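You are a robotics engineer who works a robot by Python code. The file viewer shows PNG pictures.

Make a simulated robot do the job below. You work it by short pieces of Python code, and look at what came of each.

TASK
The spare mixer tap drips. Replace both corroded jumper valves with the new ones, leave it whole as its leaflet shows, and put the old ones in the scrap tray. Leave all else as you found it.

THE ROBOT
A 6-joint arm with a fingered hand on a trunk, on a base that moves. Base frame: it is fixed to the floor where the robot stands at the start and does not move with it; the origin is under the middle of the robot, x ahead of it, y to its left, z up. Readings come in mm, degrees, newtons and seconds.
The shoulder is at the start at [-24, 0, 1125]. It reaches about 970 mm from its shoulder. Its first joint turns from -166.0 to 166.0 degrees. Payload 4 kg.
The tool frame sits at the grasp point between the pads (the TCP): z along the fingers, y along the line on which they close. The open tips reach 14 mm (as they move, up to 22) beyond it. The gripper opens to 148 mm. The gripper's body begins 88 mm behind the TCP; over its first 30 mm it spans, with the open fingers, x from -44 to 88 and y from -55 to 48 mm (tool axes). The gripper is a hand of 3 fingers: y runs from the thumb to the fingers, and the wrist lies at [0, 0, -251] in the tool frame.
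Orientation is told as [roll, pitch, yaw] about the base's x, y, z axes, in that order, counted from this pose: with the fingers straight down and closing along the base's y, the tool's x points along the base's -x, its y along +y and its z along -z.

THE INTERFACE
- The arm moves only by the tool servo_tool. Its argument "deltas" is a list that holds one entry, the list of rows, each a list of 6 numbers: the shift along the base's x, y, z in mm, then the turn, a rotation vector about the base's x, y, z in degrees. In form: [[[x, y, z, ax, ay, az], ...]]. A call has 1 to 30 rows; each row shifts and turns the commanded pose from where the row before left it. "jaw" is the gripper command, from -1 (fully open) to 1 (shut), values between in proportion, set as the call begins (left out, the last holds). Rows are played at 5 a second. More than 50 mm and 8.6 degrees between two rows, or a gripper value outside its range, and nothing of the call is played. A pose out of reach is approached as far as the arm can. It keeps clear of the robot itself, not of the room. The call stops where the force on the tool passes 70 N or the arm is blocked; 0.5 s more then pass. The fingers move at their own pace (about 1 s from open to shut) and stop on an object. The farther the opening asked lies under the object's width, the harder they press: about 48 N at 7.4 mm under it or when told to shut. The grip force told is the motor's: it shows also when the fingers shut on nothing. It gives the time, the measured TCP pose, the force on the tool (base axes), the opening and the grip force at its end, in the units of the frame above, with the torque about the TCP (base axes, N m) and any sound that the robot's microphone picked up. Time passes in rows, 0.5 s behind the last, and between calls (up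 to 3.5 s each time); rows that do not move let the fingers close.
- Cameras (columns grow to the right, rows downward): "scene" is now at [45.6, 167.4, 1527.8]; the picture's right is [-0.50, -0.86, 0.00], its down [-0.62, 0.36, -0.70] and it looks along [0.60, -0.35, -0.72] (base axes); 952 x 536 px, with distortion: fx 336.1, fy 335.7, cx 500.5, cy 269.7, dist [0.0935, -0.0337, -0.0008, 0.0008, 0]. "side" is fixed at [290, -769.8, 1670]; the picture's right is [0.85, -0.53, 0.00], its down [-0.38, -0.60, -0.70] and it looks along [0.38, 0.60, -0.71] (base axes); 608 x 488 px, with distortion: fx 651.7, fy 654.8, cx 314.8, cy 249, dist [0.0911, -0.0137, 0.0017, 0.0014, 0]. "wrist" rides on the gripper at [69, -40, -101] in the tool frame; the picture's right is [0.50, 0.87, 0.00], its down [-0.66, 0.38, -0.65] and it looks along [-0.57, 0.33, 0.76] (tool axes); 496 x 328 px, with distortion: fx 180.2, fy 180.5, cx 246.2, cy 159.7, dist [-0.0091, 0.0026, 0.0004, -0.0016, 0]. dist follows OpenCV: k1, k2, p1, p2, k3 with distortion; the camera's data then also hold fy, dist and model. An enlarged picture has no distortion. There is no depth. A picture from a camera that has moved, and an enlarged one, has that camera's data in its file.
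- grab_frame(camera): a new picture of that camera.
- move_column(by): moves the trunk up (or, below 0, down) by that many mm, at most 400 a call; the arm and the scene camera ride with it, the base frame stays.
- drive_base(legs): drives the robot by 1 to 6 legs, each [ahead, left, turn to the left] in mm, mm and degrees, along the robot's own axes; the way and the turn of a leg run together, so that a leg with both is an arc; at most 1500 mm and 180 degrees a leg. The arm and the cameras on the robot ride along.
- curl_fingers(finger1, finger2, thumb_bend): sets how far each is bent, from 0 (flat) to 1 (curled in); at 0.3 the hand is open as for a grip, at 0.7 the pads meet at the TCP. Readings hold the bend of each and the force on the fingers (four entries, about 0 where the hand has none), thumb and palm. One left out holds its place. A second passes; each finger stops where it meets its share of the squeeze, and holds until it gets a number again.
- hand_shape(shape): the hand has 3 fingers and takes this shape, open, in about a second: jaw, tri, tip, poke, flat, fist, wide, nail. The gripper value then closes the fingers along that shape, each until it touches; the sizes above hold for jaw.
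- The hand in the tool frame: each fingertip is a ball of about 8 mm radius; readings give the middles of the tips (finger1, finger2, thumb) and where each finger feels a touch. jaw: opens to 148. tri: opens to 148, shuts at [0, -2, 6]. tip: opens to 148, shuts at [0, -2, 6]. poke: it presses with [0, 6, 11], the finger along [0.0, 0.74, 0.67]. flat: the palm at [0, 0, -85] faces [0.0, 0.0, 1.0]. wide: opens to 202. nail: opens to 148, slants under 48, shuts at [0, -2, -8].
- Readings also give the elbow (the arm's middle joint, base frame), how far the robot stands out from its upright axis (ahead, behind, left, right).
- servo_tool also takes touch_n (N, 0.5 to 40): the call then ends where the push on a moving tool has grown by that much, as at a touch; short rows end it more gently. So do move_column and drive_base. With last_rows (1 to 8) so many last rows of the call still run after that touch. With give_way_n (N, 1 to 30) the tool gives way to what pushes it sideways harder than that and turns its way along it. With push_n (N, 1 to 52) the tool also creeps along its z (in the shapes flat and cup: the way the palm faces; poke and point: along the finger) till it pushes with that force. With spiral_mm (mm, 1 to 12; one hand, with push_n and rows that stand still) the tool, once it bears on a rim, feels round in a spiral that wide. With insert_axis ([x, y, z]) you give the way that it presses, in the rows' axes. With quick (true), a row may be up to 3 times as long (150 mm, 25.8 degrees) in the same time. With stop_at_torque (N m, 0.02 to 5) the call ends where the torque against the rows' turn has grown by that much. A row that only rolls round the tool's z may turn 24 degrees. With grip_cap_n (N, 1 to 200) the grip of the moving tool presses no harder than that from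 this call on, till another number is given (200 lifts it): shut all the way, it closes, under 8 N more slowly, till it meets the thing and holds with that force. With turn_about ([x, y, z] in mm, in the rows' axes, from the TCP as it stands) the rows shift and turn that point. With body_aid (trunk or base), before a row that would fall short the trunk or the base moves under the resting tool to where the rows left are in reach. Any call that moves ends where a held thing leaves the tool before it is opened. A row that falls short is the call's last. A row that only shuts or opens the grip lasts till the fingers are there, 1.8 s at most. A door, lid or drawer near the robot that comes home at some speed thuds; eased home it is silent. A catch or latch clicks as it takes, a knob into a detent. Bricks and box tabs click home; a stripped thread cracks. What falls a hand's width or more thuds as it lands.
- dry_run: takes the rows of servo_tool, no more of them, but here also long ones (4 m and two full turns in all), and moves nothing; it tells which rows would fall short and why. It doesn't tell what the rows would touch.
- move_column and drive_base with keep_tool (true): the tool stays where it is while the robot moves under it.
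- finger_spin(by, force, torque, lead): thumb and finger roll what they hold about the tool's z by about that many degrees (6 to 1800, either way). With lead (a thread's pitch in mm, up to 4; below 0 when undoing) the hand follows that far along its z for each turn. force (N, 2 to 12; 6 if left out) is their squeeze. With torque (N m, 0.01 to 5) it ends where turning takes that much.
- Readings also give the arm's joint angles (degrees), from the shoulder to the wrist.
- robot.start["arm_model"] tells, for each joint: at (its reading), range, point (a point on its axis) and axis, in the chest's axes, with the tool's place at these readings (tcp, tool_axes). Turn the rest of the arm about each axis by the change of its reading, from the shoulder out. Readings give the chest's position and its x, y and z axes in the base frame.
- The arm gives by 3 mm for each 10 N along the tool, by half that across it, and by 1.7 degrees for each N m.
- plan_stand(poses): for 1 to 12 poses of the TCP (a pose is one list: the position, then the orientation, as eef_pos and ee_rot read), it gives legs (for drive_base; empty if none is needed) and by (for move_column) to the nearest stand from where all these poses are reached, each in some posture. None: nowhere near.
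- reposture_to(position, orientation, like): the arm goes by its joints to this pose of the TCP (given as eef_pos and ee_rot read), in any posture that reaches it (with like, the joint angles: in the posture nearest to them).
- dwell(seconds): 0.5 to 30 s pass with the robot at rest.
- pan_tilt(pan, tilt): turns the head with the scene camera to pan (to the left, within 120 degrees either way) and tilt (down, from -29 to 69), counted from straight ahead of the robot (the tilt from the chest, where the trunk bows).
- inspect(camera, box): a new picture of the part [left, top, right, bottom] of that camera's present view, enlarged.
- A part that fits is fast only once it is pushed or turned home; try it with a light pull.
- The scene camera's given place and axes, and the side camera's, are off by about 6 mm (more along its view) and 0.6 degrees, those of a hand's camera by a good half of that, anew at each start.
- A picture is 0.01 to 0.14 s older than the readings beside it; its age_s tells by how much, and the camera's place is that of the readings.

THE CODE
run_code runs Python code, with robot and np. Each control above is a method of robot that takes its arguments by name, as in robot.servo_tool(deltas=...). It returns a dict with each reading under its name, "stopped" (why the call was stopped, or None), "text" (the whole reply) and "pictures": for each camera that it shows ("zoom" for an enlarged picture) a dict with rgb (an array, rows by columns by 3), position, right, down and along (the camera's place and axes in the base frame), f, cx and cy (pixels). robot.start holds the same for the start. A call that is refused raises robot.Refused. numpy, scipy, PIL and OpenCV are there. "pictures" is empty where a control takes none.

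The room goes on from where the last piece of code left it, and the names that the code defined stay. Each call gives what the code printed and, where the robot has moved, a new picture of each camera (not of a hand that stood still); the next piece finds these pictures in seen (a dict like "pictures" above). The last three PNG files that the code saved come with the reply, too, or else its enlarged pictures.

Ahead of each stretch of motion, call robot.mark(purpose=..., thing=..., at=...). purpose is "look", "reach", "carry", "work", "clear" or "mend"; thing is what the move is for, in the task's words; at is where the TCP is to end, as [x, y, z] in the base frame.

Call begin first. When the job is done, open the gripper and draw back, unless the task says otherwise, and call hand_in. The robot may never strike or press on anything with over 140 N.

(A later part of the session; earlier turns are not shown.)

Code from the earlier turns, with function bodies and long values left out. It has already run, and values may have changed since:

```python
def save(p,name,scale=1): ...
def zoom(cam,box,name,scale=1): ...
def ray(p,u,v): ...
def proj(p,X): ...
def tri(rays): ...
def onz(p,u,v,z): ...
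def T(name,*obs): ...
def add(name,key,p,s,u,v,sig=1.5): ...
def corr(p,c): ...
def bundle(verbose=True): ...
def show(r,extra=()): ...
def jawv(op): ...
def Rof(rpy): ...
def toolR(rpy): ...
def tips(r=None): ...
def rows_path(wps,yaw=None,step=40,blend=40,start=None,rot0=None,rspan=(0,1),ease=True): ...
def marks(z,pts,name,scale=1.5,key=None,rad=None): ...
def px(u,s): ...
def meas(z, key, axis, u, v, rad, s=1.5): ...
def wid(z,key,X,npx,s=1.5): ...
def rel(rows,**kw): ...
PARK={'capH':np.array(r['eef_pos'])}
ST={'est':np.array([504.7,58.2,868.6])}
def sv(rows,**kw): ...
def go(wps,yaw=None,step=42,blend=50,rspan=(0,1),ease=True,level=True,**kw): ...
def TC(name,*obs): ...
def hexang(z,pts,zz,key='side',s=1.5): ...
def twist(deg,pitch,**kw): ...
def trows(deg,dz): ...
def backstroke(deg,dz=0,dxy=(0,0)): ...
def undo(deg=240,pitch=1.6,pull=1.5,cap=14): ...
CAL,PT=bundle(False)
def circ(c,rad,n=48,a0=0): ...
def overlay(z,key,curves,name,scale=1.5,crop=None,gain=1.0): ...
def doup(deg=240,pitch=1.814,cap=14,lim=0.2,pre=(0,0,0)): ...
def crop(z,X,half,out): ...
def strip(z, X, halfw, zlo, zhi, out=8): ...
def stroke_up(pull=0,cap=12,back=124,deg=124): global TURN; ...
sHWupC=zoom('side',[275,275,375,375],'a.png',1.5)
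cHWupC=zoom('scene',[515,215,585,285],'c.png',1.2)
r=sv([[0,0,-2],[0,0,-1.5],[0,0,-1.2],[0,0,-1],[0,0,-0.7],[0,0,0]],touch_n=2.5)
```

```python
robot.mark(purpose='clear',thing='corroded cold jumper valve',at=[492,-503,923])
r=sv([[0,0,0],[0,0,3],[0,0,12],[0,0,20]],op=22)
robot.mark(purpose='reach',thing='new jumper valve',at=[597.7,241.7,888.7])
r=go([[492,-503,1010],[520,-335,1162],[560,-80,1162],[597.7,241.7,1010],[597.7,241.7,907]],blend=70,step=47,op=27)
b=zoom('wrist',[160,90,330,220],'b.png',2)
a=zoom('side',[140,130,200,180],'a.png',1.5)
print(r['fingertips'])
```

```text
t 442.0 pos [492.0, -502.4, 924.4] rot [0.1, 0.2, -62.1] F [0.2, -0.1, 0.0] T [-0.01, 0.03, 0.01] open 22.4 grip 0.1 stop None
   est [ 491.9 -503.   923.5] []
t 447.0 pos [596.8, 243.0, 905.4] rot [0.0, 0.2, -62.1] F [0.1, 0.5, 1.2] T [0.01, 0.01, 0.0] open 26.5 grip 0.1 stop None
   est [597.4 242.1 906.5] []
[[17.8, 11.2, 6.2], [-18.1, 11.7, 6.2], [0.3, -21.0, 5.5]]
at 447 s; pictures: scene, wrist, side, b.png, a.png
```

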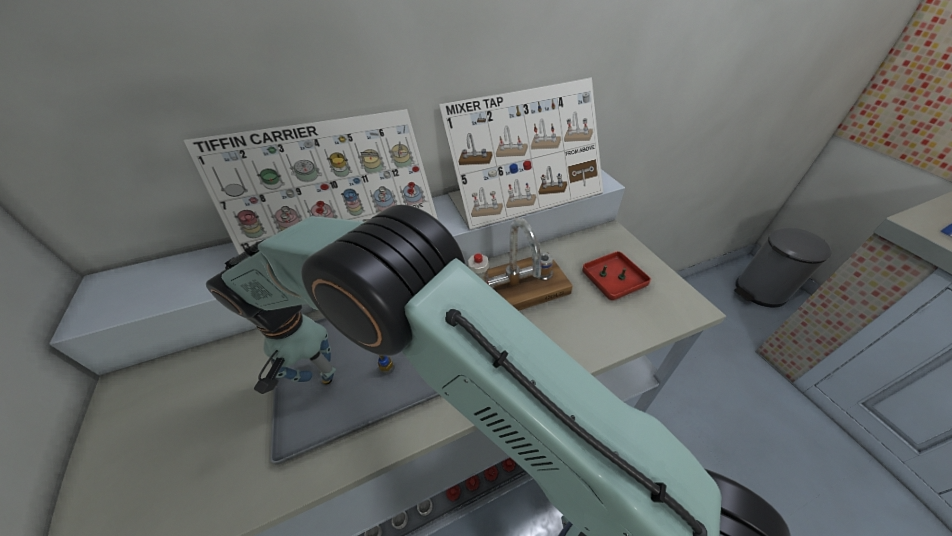

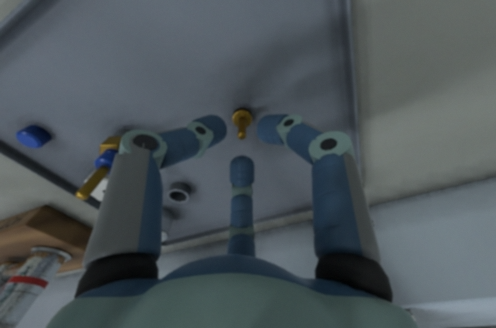

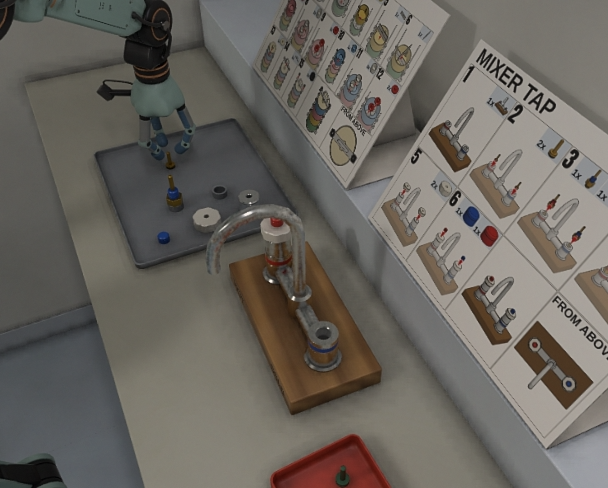

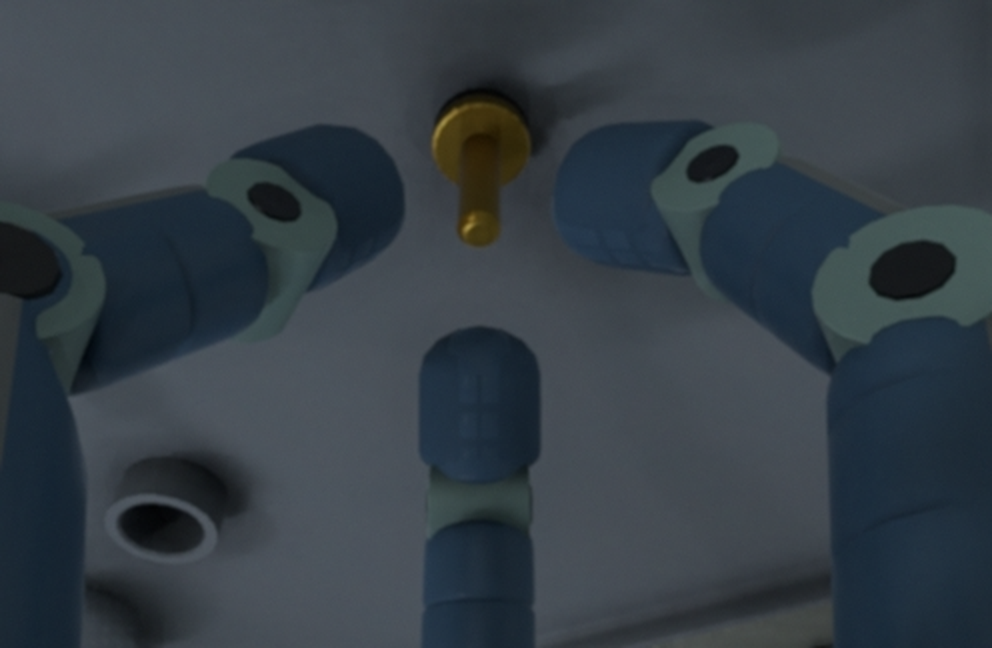

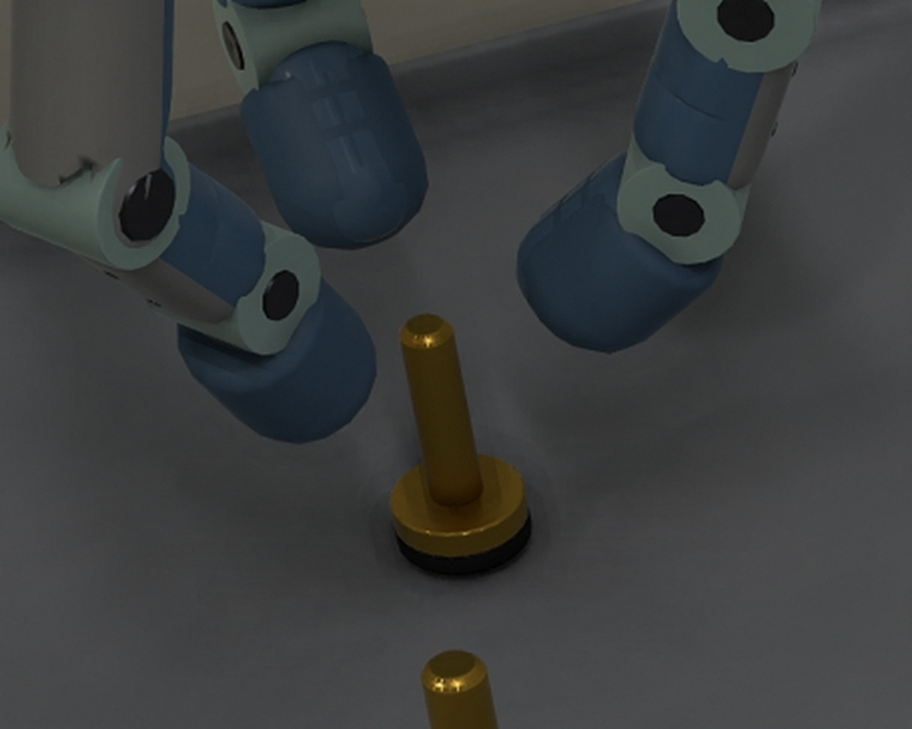

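```python
robot.mark(purpose='reach',thing='new jumper valve',at=[597.7,241.9,888.6])
r=sv([[0.3,-0.2,-5],[0,0,-8],[0,0,-3.6],[0,0,-1.2]],op=18)
r=sv([[0,0,0]]*6,jaw=1,grip_cap_n=8)
print(r['fingertips'],r['finger forces'])
wNewCg=zoom('wrist',[160,90,330,220],'b.png',2)
a=zoom('side',[140,130,200,180],'a.png',1.5)
```

```text
t 448.0 pos [596.6, 241.7, 888.7] rot [0.0, 0.2, -62.0] F [-0.3, 0.1, -0.1] T [-0.02, -0.02, -0.01] open 16.4 grip 0.0 stop None
   est [597.4 241.8 888.7] []
t 449.8 pos [596.6, 241.7, 888.9] rot [0.0, 0.2, -62.0] F [1.0, 0.2, -0.5] T [0.01, 0.04, -0.02] open 2.5 grip 8.2 stop None
   est [597.2 241.8 888.8] ['mean force: [-0.12, 0.13, 0.19]', 'touch: [[3.4, 2.1, 6.0], [-2.2, 2.3, 6.9], [0.4, -3.5, 6.8]]']
[[8.0, 4.3, 5.8], [-8.1, 3.9, 6.0], [0.0, -9.3, 6.2]] [7.8, 7.7, 0.0, 0.0, 7.5, 0.0]
at 450 s; pictures: scene, wrist, side, b.png, a.png
```

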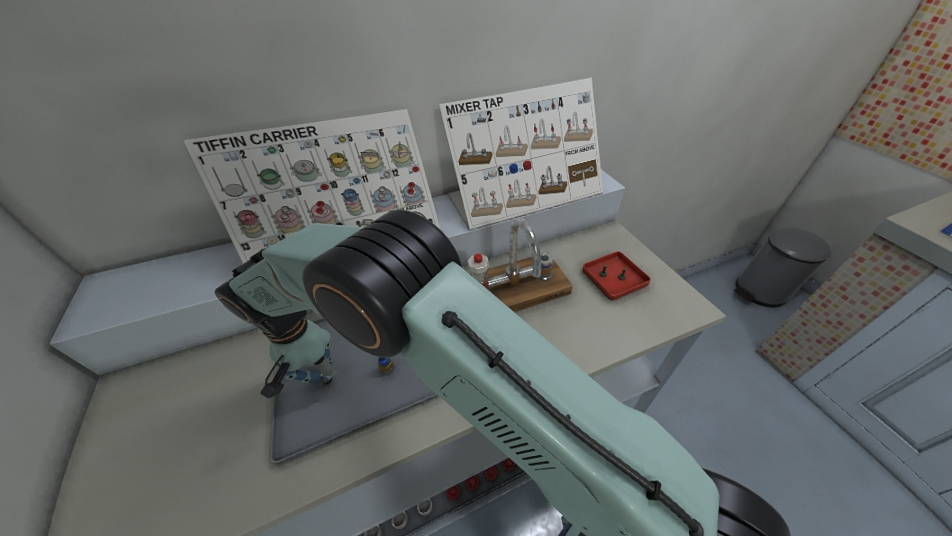

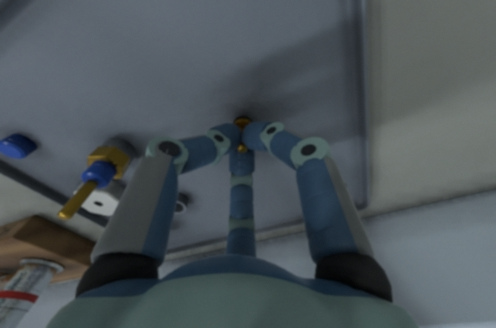

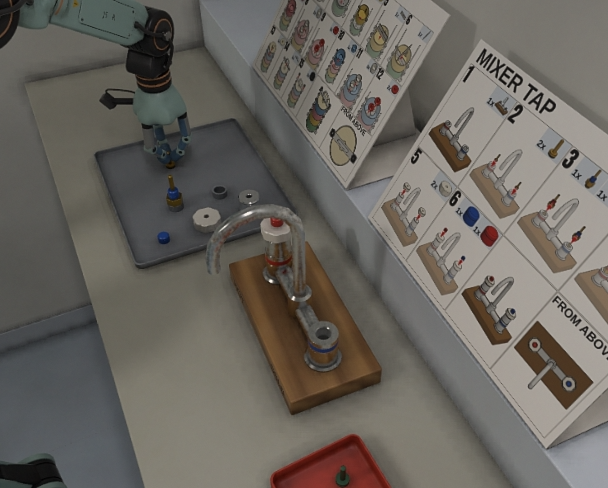

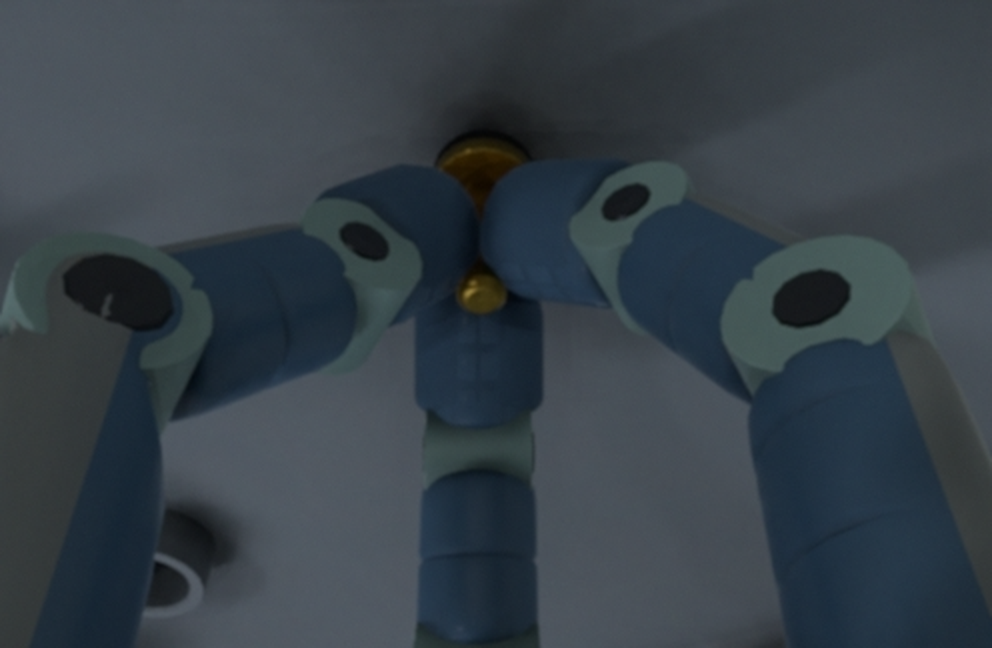

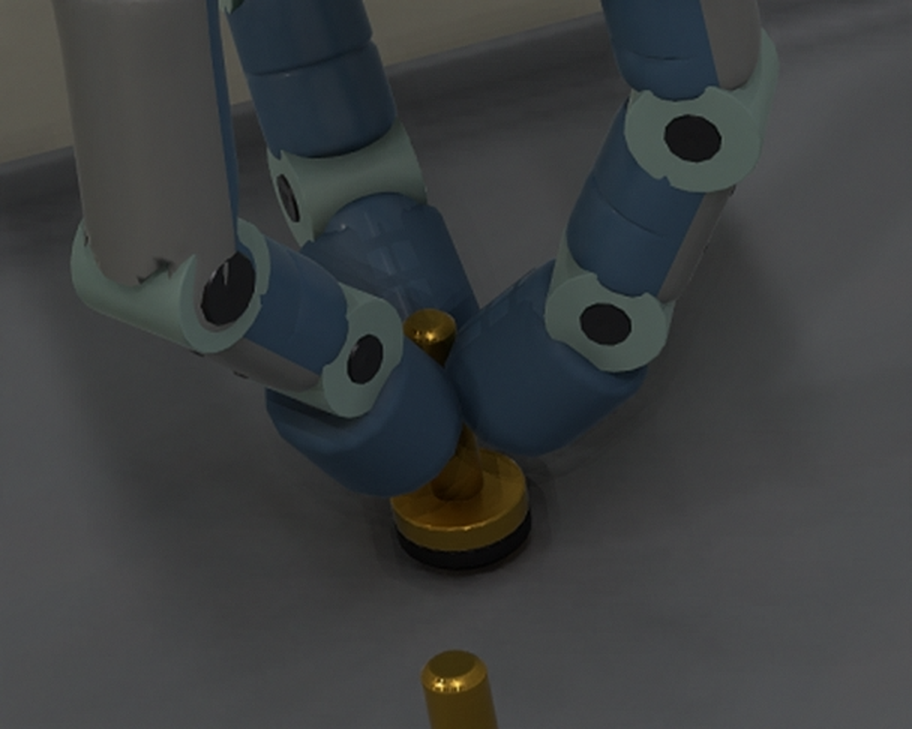

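```python
robot.mark(purpose='carry',thing='new jumper valve',at=[597.1,-313.8,954.5])
r=go([[597.2,241.8,1020],[597,-90,1175],[597.1,-313.8,1175],[597.1,-313.8,983]],blend=65,step=46)
print(r['fingertips'],r['finger forces'])
wNewC=zoom('wrist',[160,90,330,220],'b.png',2)
sNewC=zoom('side',[275,275,375,375],'a.png',1.5)
cNewC=zoom('scene',[515,215,585,285],'c.png',1.2)
```

```text
t 454.5 pos [597.8, -312.3, 984.1] rot [0.0, 0.3, -62.0] F [-0.3, 0.0, -0.1] T [0.01, -0.01, 0.03] open 2.9 grip 7.7 stop None
   est [ 597.3 -313.3  983.3] ['touch: [[3.7, 2.9, 5.9], [-2.6, 1.0, 4.6], [-0.3, -2.3, 6.6]]']
[[9.1, 4.2, 6.2], [-7.2, 5.2, 5.4], [0.0, -9.3, 6.2]] [7.7, 7.2, 0.0, 0.0, 7.3, 0.0]
at 455 s; pictures: scene, wrist, side, b.png, a.png, c.png
```

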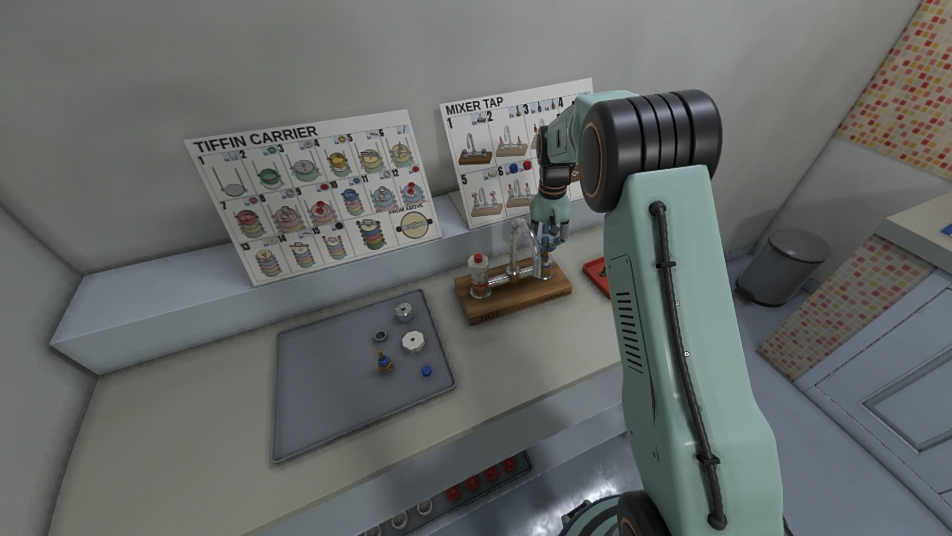

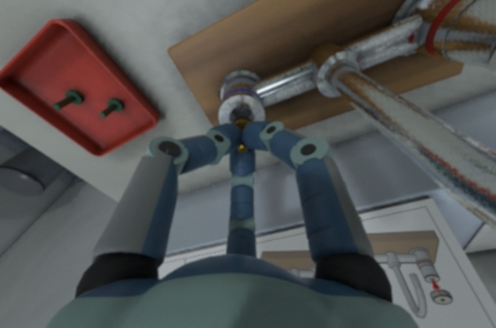

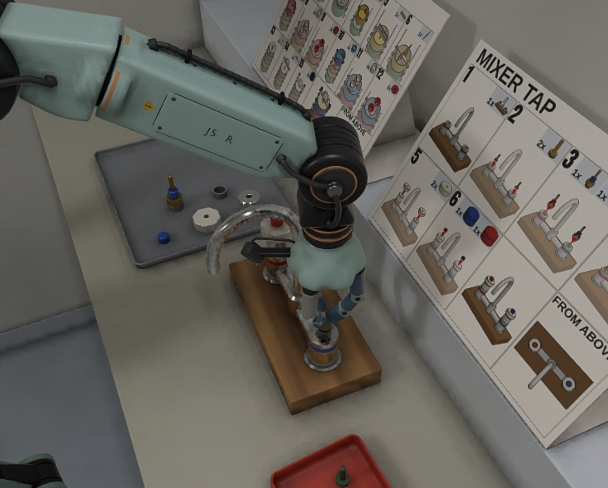

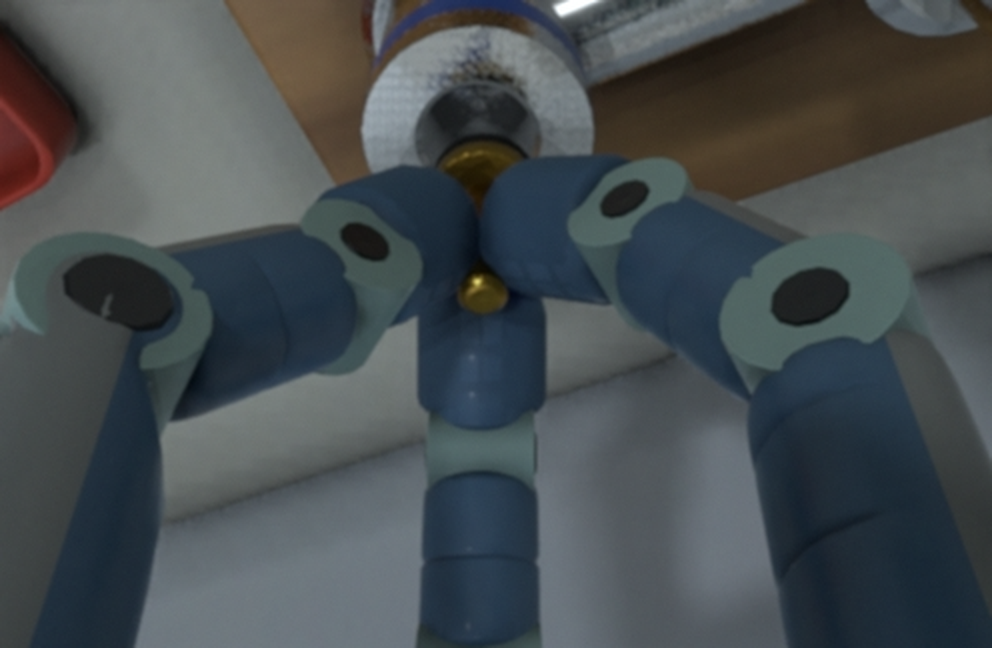

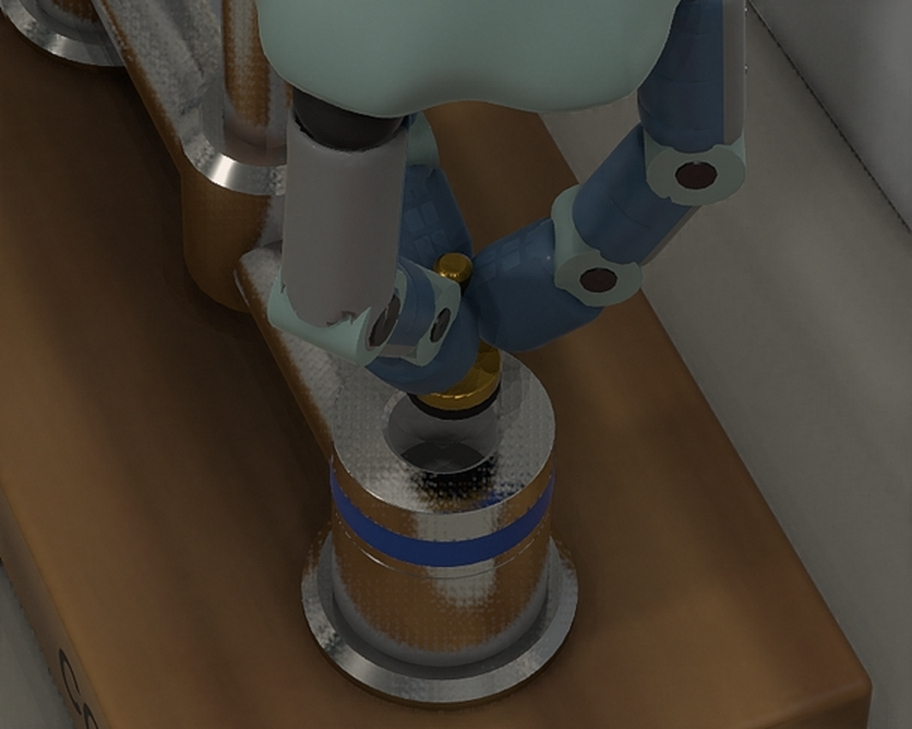

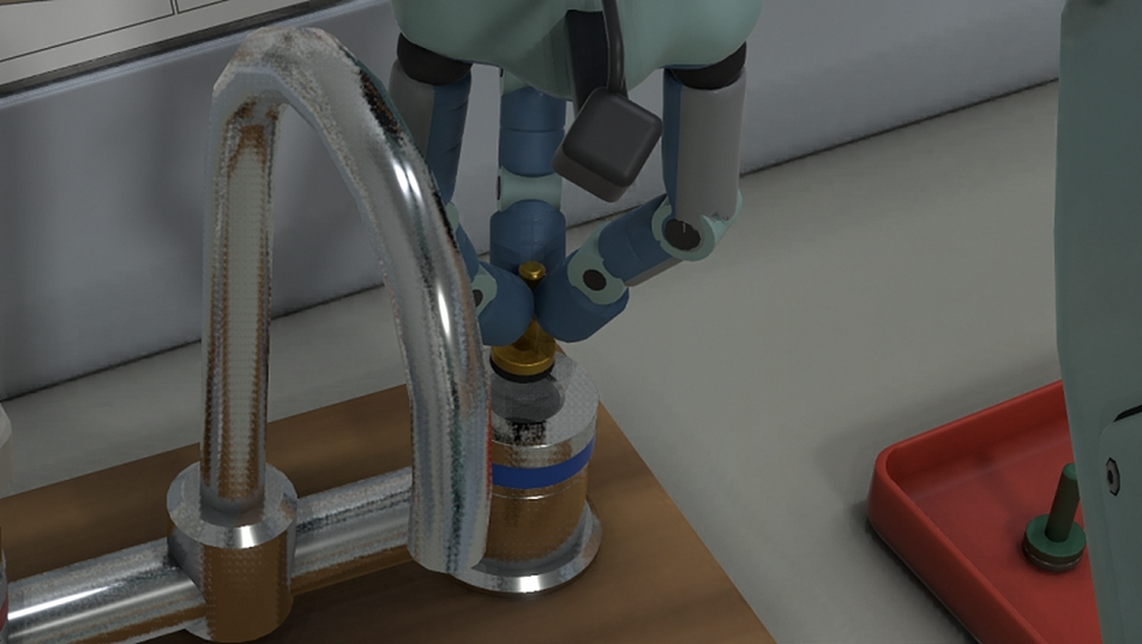

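```python
robot.mark(purpose='carry',thing='new jumper valve',at=[595.2,-313.3,955])
r=sv([[-2.1,0,-2],[0,0,-3],[0,0,-4],[0,0,-5],[0,0,-5],[0,0,-4],[0,0,-2.5],[0,0,-1.5],[0,0,-1],[0,0,-1],[0,0,-0.7],[0,0,0]],touch_n=2.5)
print(r['fingertips'],r['finger forces'])
b=zoom('wrist',[160,90,330,220],'b.png',2)
a=zoom('side',[275,275,375,375],'a.png',1.5)
```

```text
t 457.5 pos [595.8, -313.8, 954.1] rot [0.0, 0.3, -62.0] F [0.2, 0.6, 0.3] T [0.0, 0.01, 0.0] open 3.2 grip 7.7 stop stopped in row 12: the force on the tool changed by as much as was asked; the commanded pose now lies on the row's line, as far along as the tool got
   est [ 595.8 -313.8  954.1] ['touch: [[2.2, 2.8, 5.8], [-3.1, 2.9, 5.3], [0.0, -2.5, 6.5]]']
[[7.4, 4.9, 5.9], [-7.7, 5.7, 4.9], [-0.1, -8.7, 5.2]] [7.8, 7.9, 0.1, 0.0, 8.2, 0.0]
at 458 s; pictures: scene, wrist, side, b.png, a.png
```

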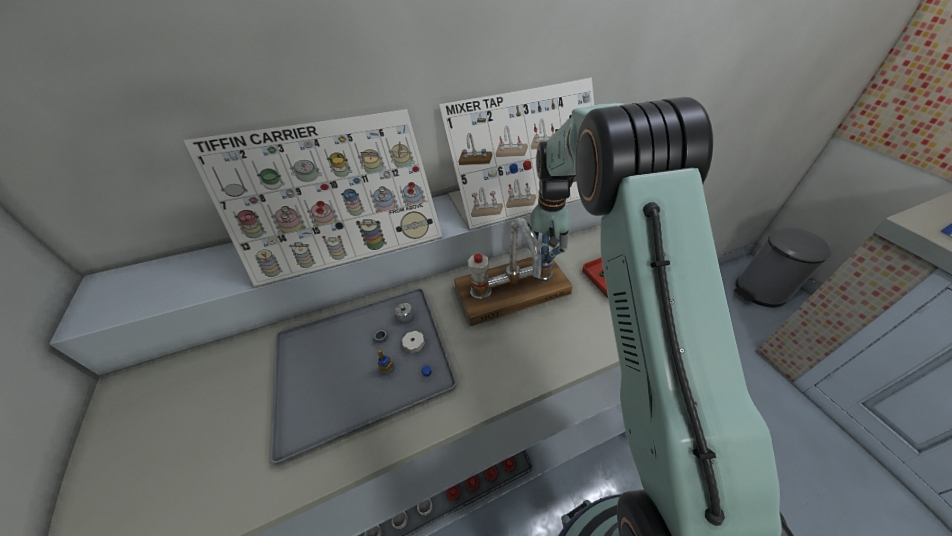

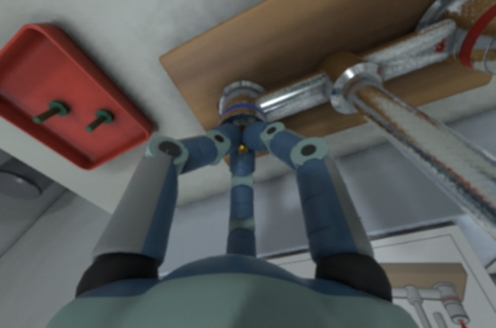

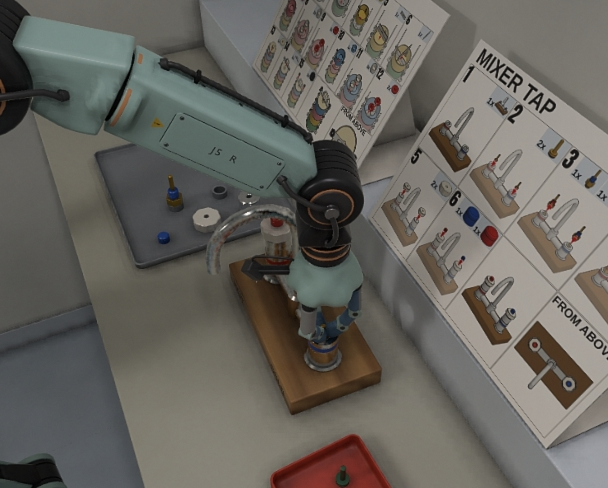

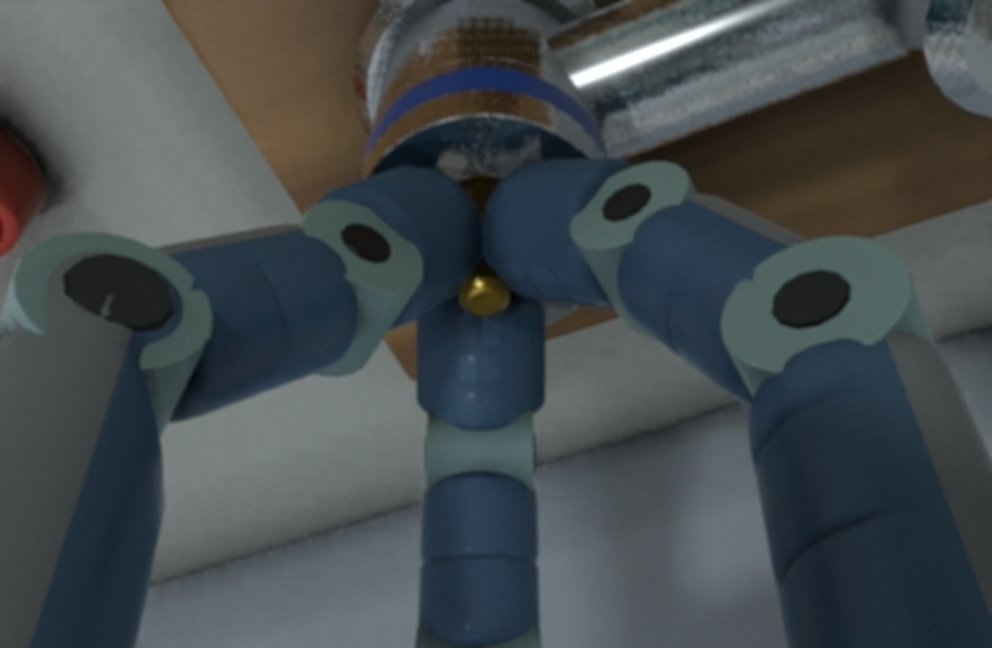

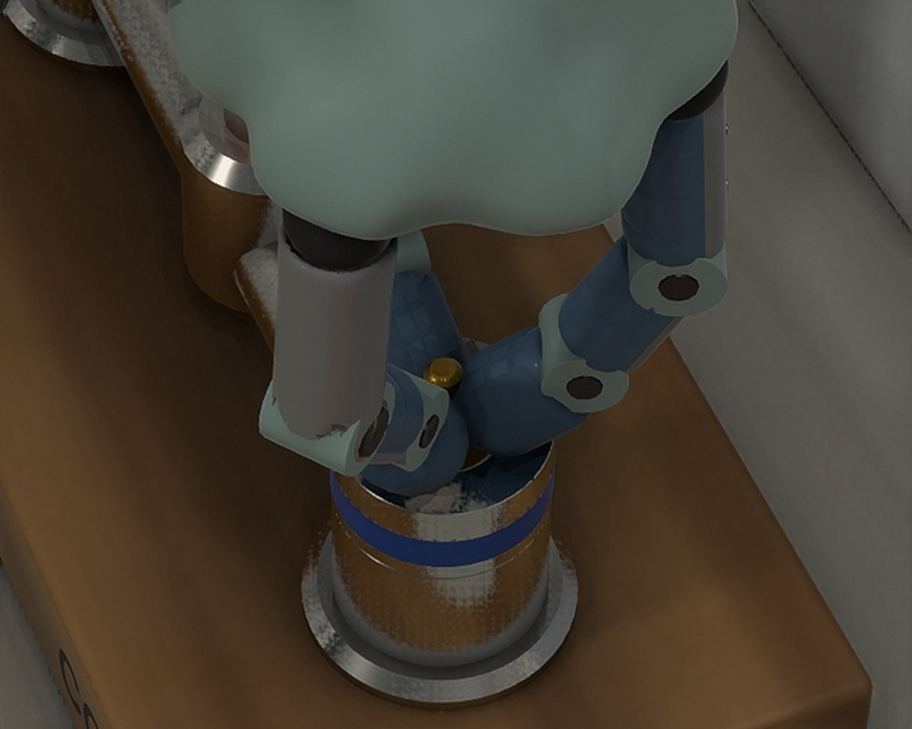

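```python
ST['est']=np.array([595.4,-313.5,954.0])
robot.mark(purpose='clear',thing='new jumper valve',at=[595.4,-313.5,990])
r=sv([[0,0,0.5],[0,0,3],[0,0,12],[0,0,20]],op=24)
robot.mark(purpose='reach',thing='blue headwork',at=[558.4,128.6,880.7])
r=go([[595.4,-313.5,1160],[580,-90,1160],[558.4,128.6,1030],[558.4,128.6,899]],blend=60,step=45,op=38)
print(r['fingertips'])
b=zoom('wrist',[160,90,330,220],'b.png',2)
a=zoom('side',[146,170,206,220],'a.png',1.5)
sNewCseat=zoom('side',[275,275,375,375],'c.png',1.5)
```

```text
t 459.5 pos [596.7, -314.4, 989.4] rot [0.0, 0.2, -62.0] F [0.3, 1.0, -0.2] T [-0.01, -0.01, -0.03] open 24.8 grip 0.0 stop None
   est [ 595.8 -313.8  989.5] []
t 463.8 pos [558.0, 128.3, 898.3] rot [-0.1, 0.2, -62.0] F [0.4, 0.4, 0.6] T [-0.02, 0.01, 0.0] open 38.8 grip 0.1 stop None
   est [558.3 128.5 898.8] []
[[22.8, 13.8, 5.6], [-24.3, 14.1, 6.1], [-0.4, -26.7, 5.9]]
at 464 s; pictures: scene, wrist, side, b.png, a.png, c.png
```

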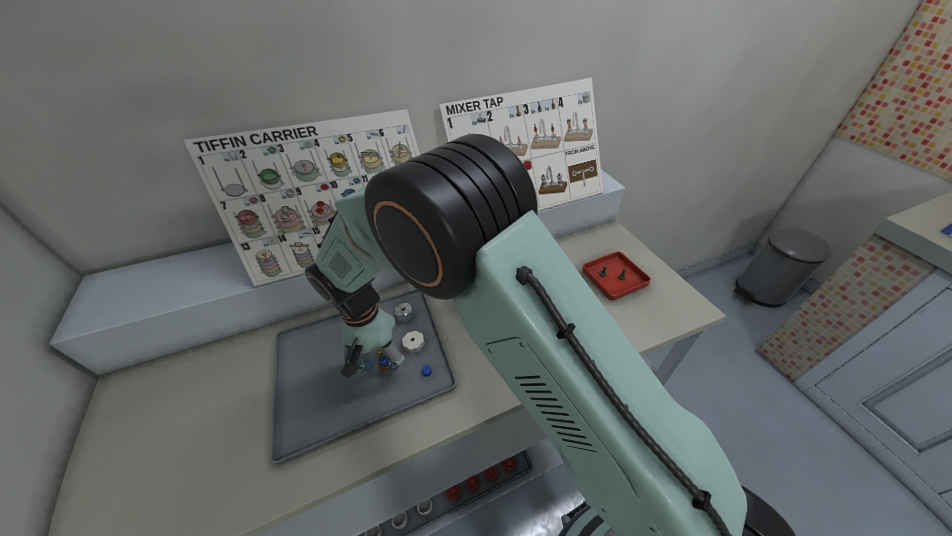

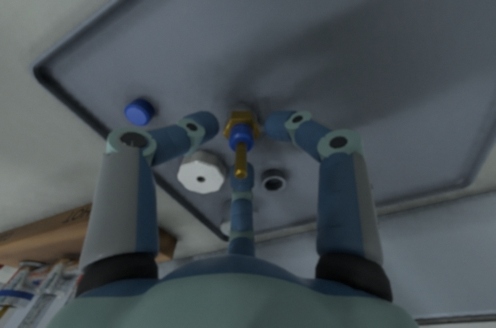

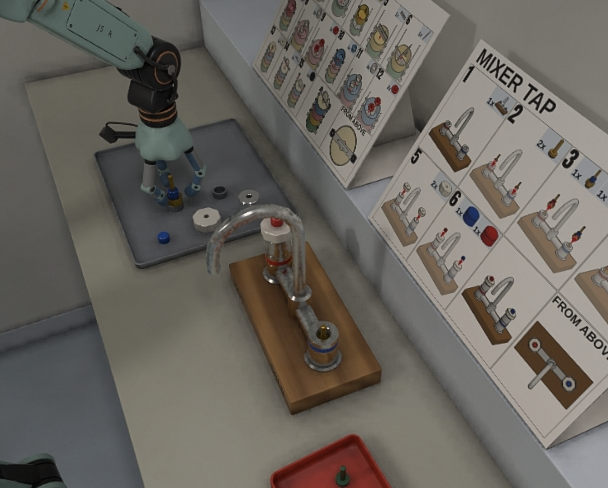

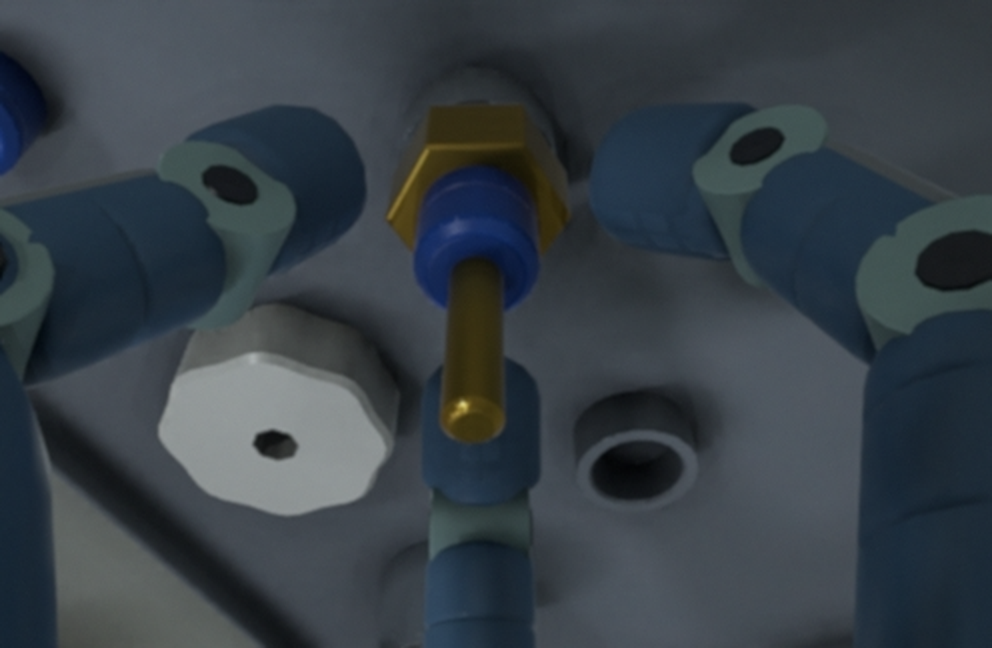

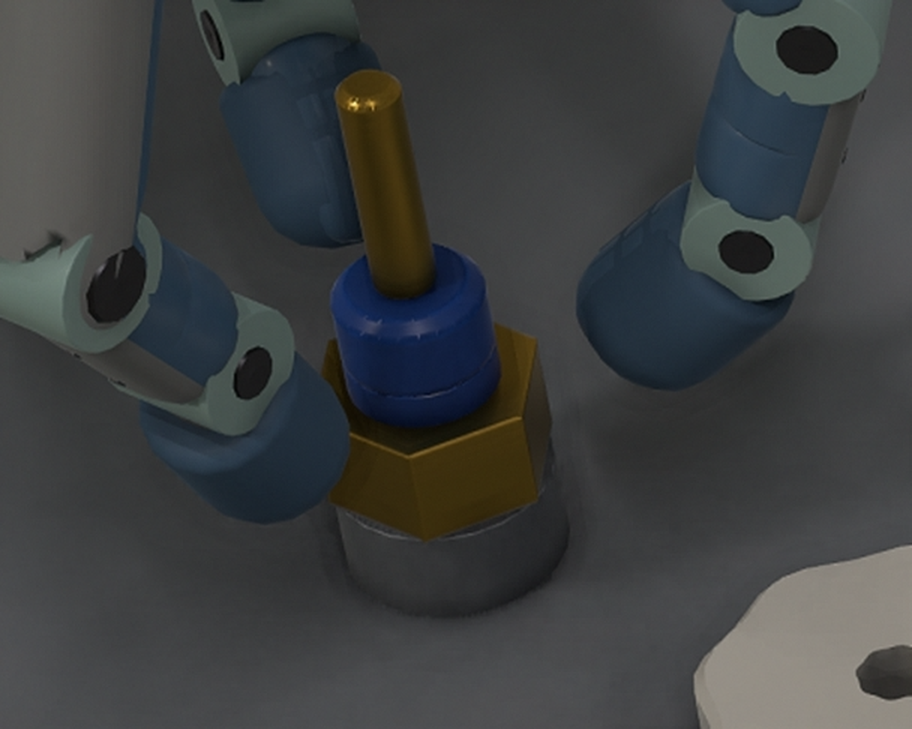

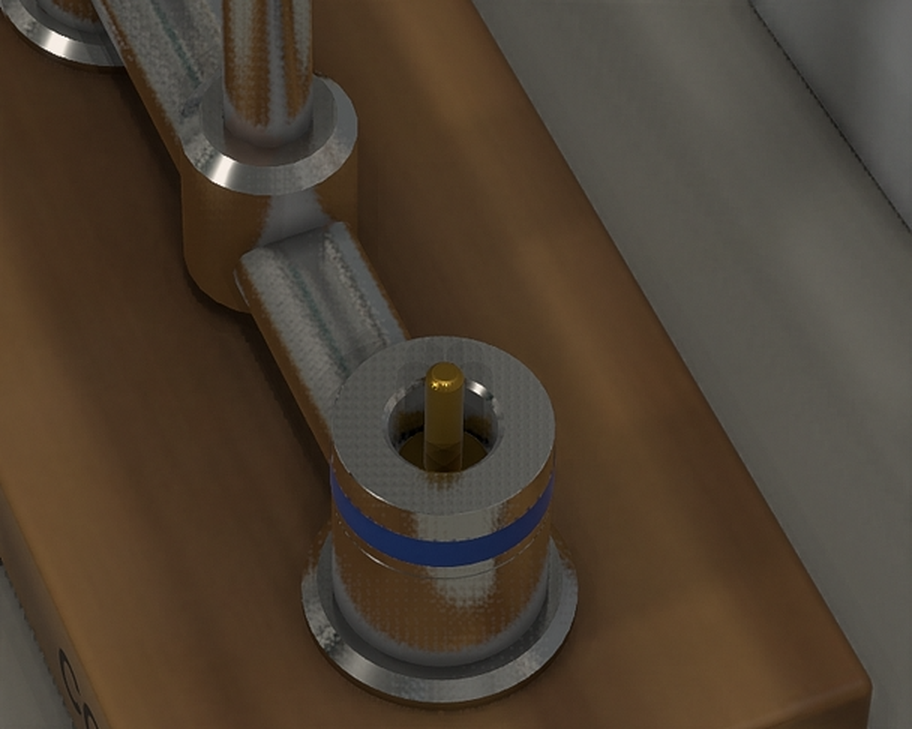

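```python
robot.mark(purpose='reach',thing='blue headwork',at=[558,128,880.7])
r=sv([[-0.3,-0.5,-5],[0,0,-8],[0,0,-3.8],[0,0,-1.3]],op=33)
r=sv([[0,0,0]]*4,jaw=1,grip_cap_n=14)
print(r['fingertips'],r['finger forces'])
c=zoom('wrist',[160,90,330,220],'c.png',2)
if min(r['finger forces'][0],r['finger forces'][1],r['finger forces'][4])>4:
    robot.mark(purpose='carry',thing='blue headwork',at=[597,-313.8,962])
    r=sv([[0,0,3],[0,0,7],[0,0,12]])
    x,y=ST['est'][:2]
    r=go([[x,y,1030],[580,-90,1170],[596.8,-313.8,1170],[596.8,-313.8,987]],yaw=53,blend=60,step=45,rspan=(0.1,0.95))
    print(r['fingertips'],r['finger forces'],r['joint angles'])
wHWc=zoom('wrist',[160,90,330,220],'b.png',2)
sHWc=zoom('side',[275,275,375,375],'a.png',1.5)
cHWc=zoom('scene',[515,215,585,285],'c.png',1.2)
```

```text
t 464.9 pos [556.9, 127.1, 880.4] rot [0.0, 0.2, -62.0] F [-0.7, 0.5, 0.6] T [0.03, 0.01, 0.0] open 31.9 grip 0.0 stop None
   est [557.7 127.7 880.6] []
t 466.5 pos [556.8, 127.1, 880.3] rot [0.0, 0.2, -62.0] F [0.6, -0.4, 0.3] T [0.03, 0.0, 0.02] open 20.7 grip 9.6 stop None
   est [557.4 127.5 880.5] ['mean force: [-0.1, -0.02, -0.07]', 'touch: [[12.6, 7.0, 6.6], [-10.0, 6.6, 5.2], [0.2, -12.1, 5.0]]']
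[[16.4, 10.0, 5.9], [-15.9, 9.2, 5.1], [0.5, -17.6, 5.6]] [8.9, 9.1, 0.0, 0.0, 9.7, 0.1]
t 467.6 pos [557.5, 128.1, 904.0] rot [0.0, 0.2, -62.0] F [1.1, -0.1, -1.4] T [0.01, 0.0, 0.01] open 21.3 grip 13.9 stop None
   est [557.4 127.7 903. ] ['touch: [[12.7, 7.4, 6.0], [-10.9, 7.6, 4.7], [-0.1, -11.6, 6.4]]']
t 471.8 pos [598.1, -314.2, 987.1] rot [0.0, 0.3, 52.7] F [-0.3, -0.3, -0.9] T [0.01, 0.02, 0.01] open 21.0 grip 14.1 stop None
   est [ 597.2 -313.9  987. ] ['touch: [[12.0, 6.9, 5.7], [-12.0, 6.8, 4.8], [0.2, -11.5, 5.4]]']
[[16.4, 10.0, 5.9], [-15.4, 8.3, 5.3], [0.5, -17.6, 5.6]] [12.4, 12.4, 0.1, 0.0, 13.3, 0.1] [24.7, 35.4, 0.0, 77.4, 3.4, 60.5, -168.9]
at 472 s; pictures: scene, wrist, side, b.png, a.png, c.png
```

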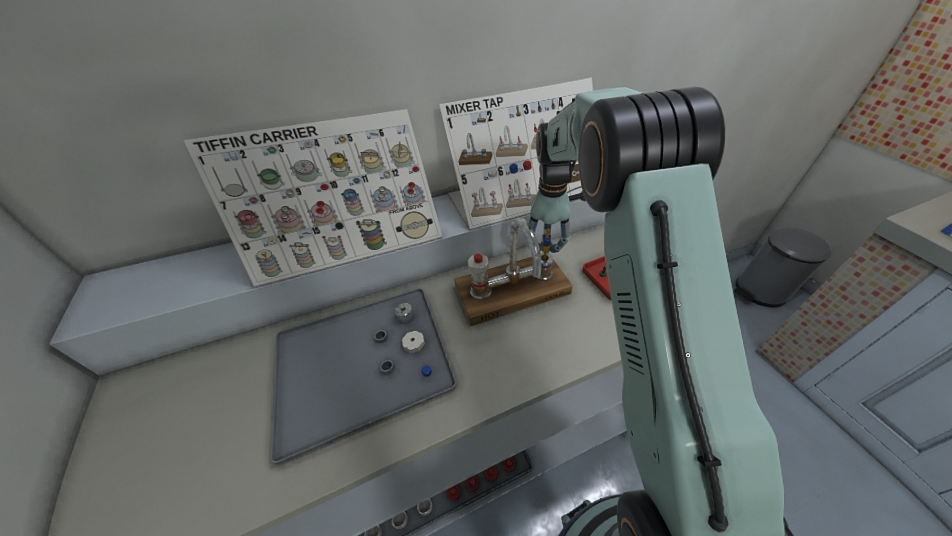

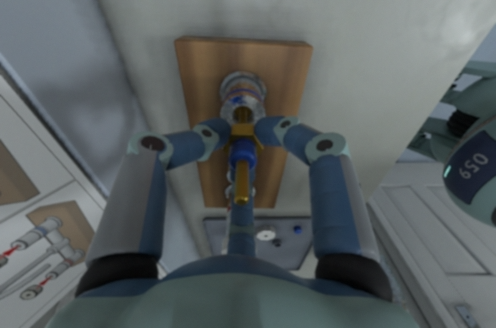

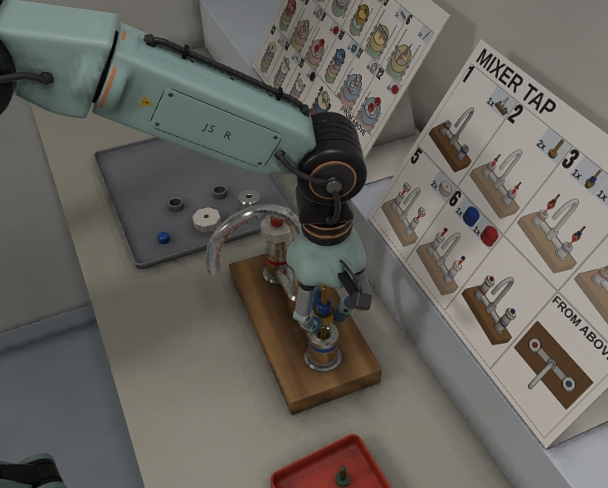

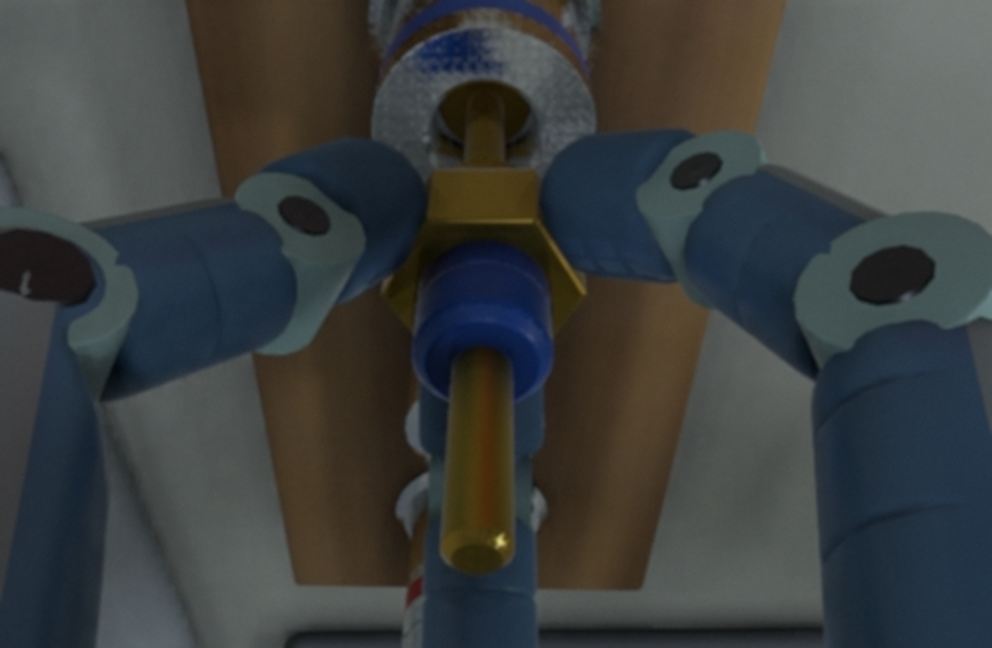

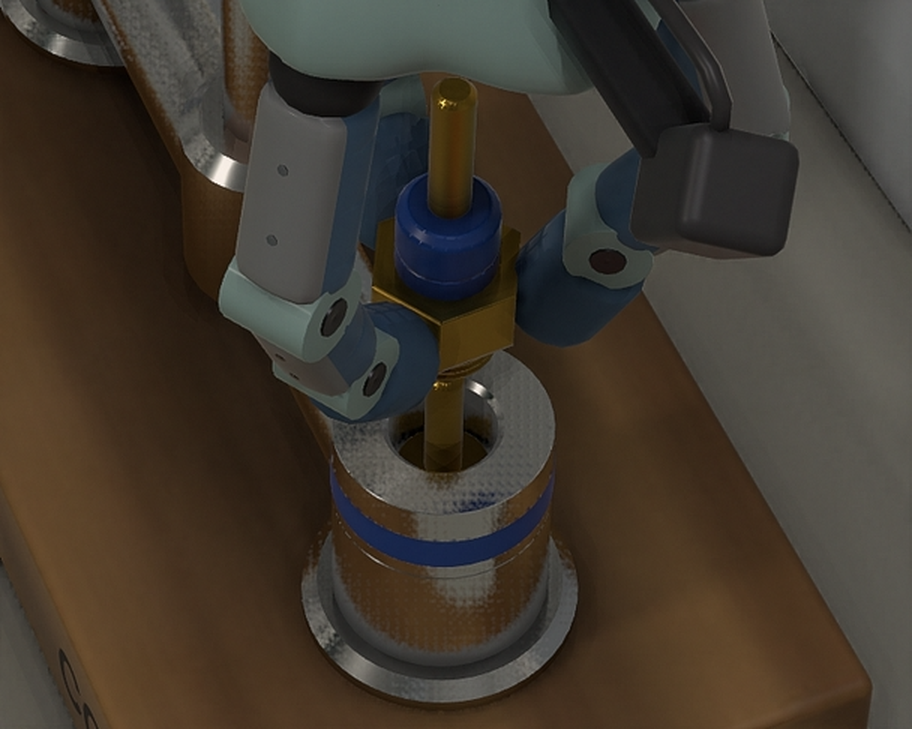

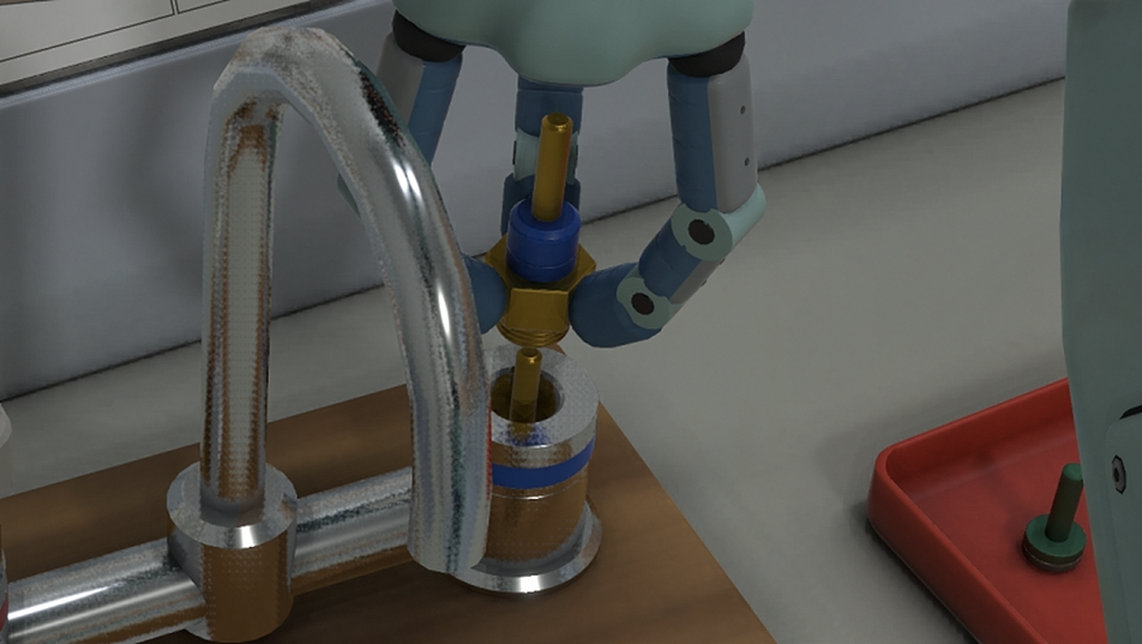

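```python
robot.mark(purpose='carry',thing='blue headwork',at=[597.4,-313.8,961.5])
r=sv([[0.3,0.1,-2.5],[0,0,-3],[0,0,-3],[0,0,-4],[0,0,-4],[0,0,-3],[0,0,-2],[0,0,-1.5],[0,0,-1],[0,0,-1],[0,0,-1],[0,0,-1],[0,0,-0.7],[0,0,0]],touch_n=3)
print(r['fingertips'],r['finger forces'])
b=zoom('wrist',[160,90,330,220],'b.png',2)
sHWc1=zoom('side',[275,275,375,375],'a.png',1.5)
c=zoom('scene',[515,215,585,285],'c.png',1.2)
```

```text
t 475.2 pos [598.4, -312.3, 959.6] rot [0.0, 0.3, 53.2] F [0.1, 0.1, -0.4] T [-0.01, -0.01, 0.03] open 20.9 grip 13.9 stop stopped in row 14: the force on the tool changed by as much as was asked; the commanded pose now lies on the row's line, as far along as the tool got
   est [ 598.4 -312.3  959.6] ['touch: [[12.2, 7.4, 5.6], [-11.9, 7.2, 4.7], [0.0, -11.5, 5.8]]']
[[16.4, 10.0, 5.9], [-15.4, 8.3, 5.3], [0.5, -17.6, 5.6]] [12.9, 12.8, 0.1, 0.0, 13.8, 0.0]
at 475 s; pictures: scene, wrist, side, b.png, a.png, c.png
```

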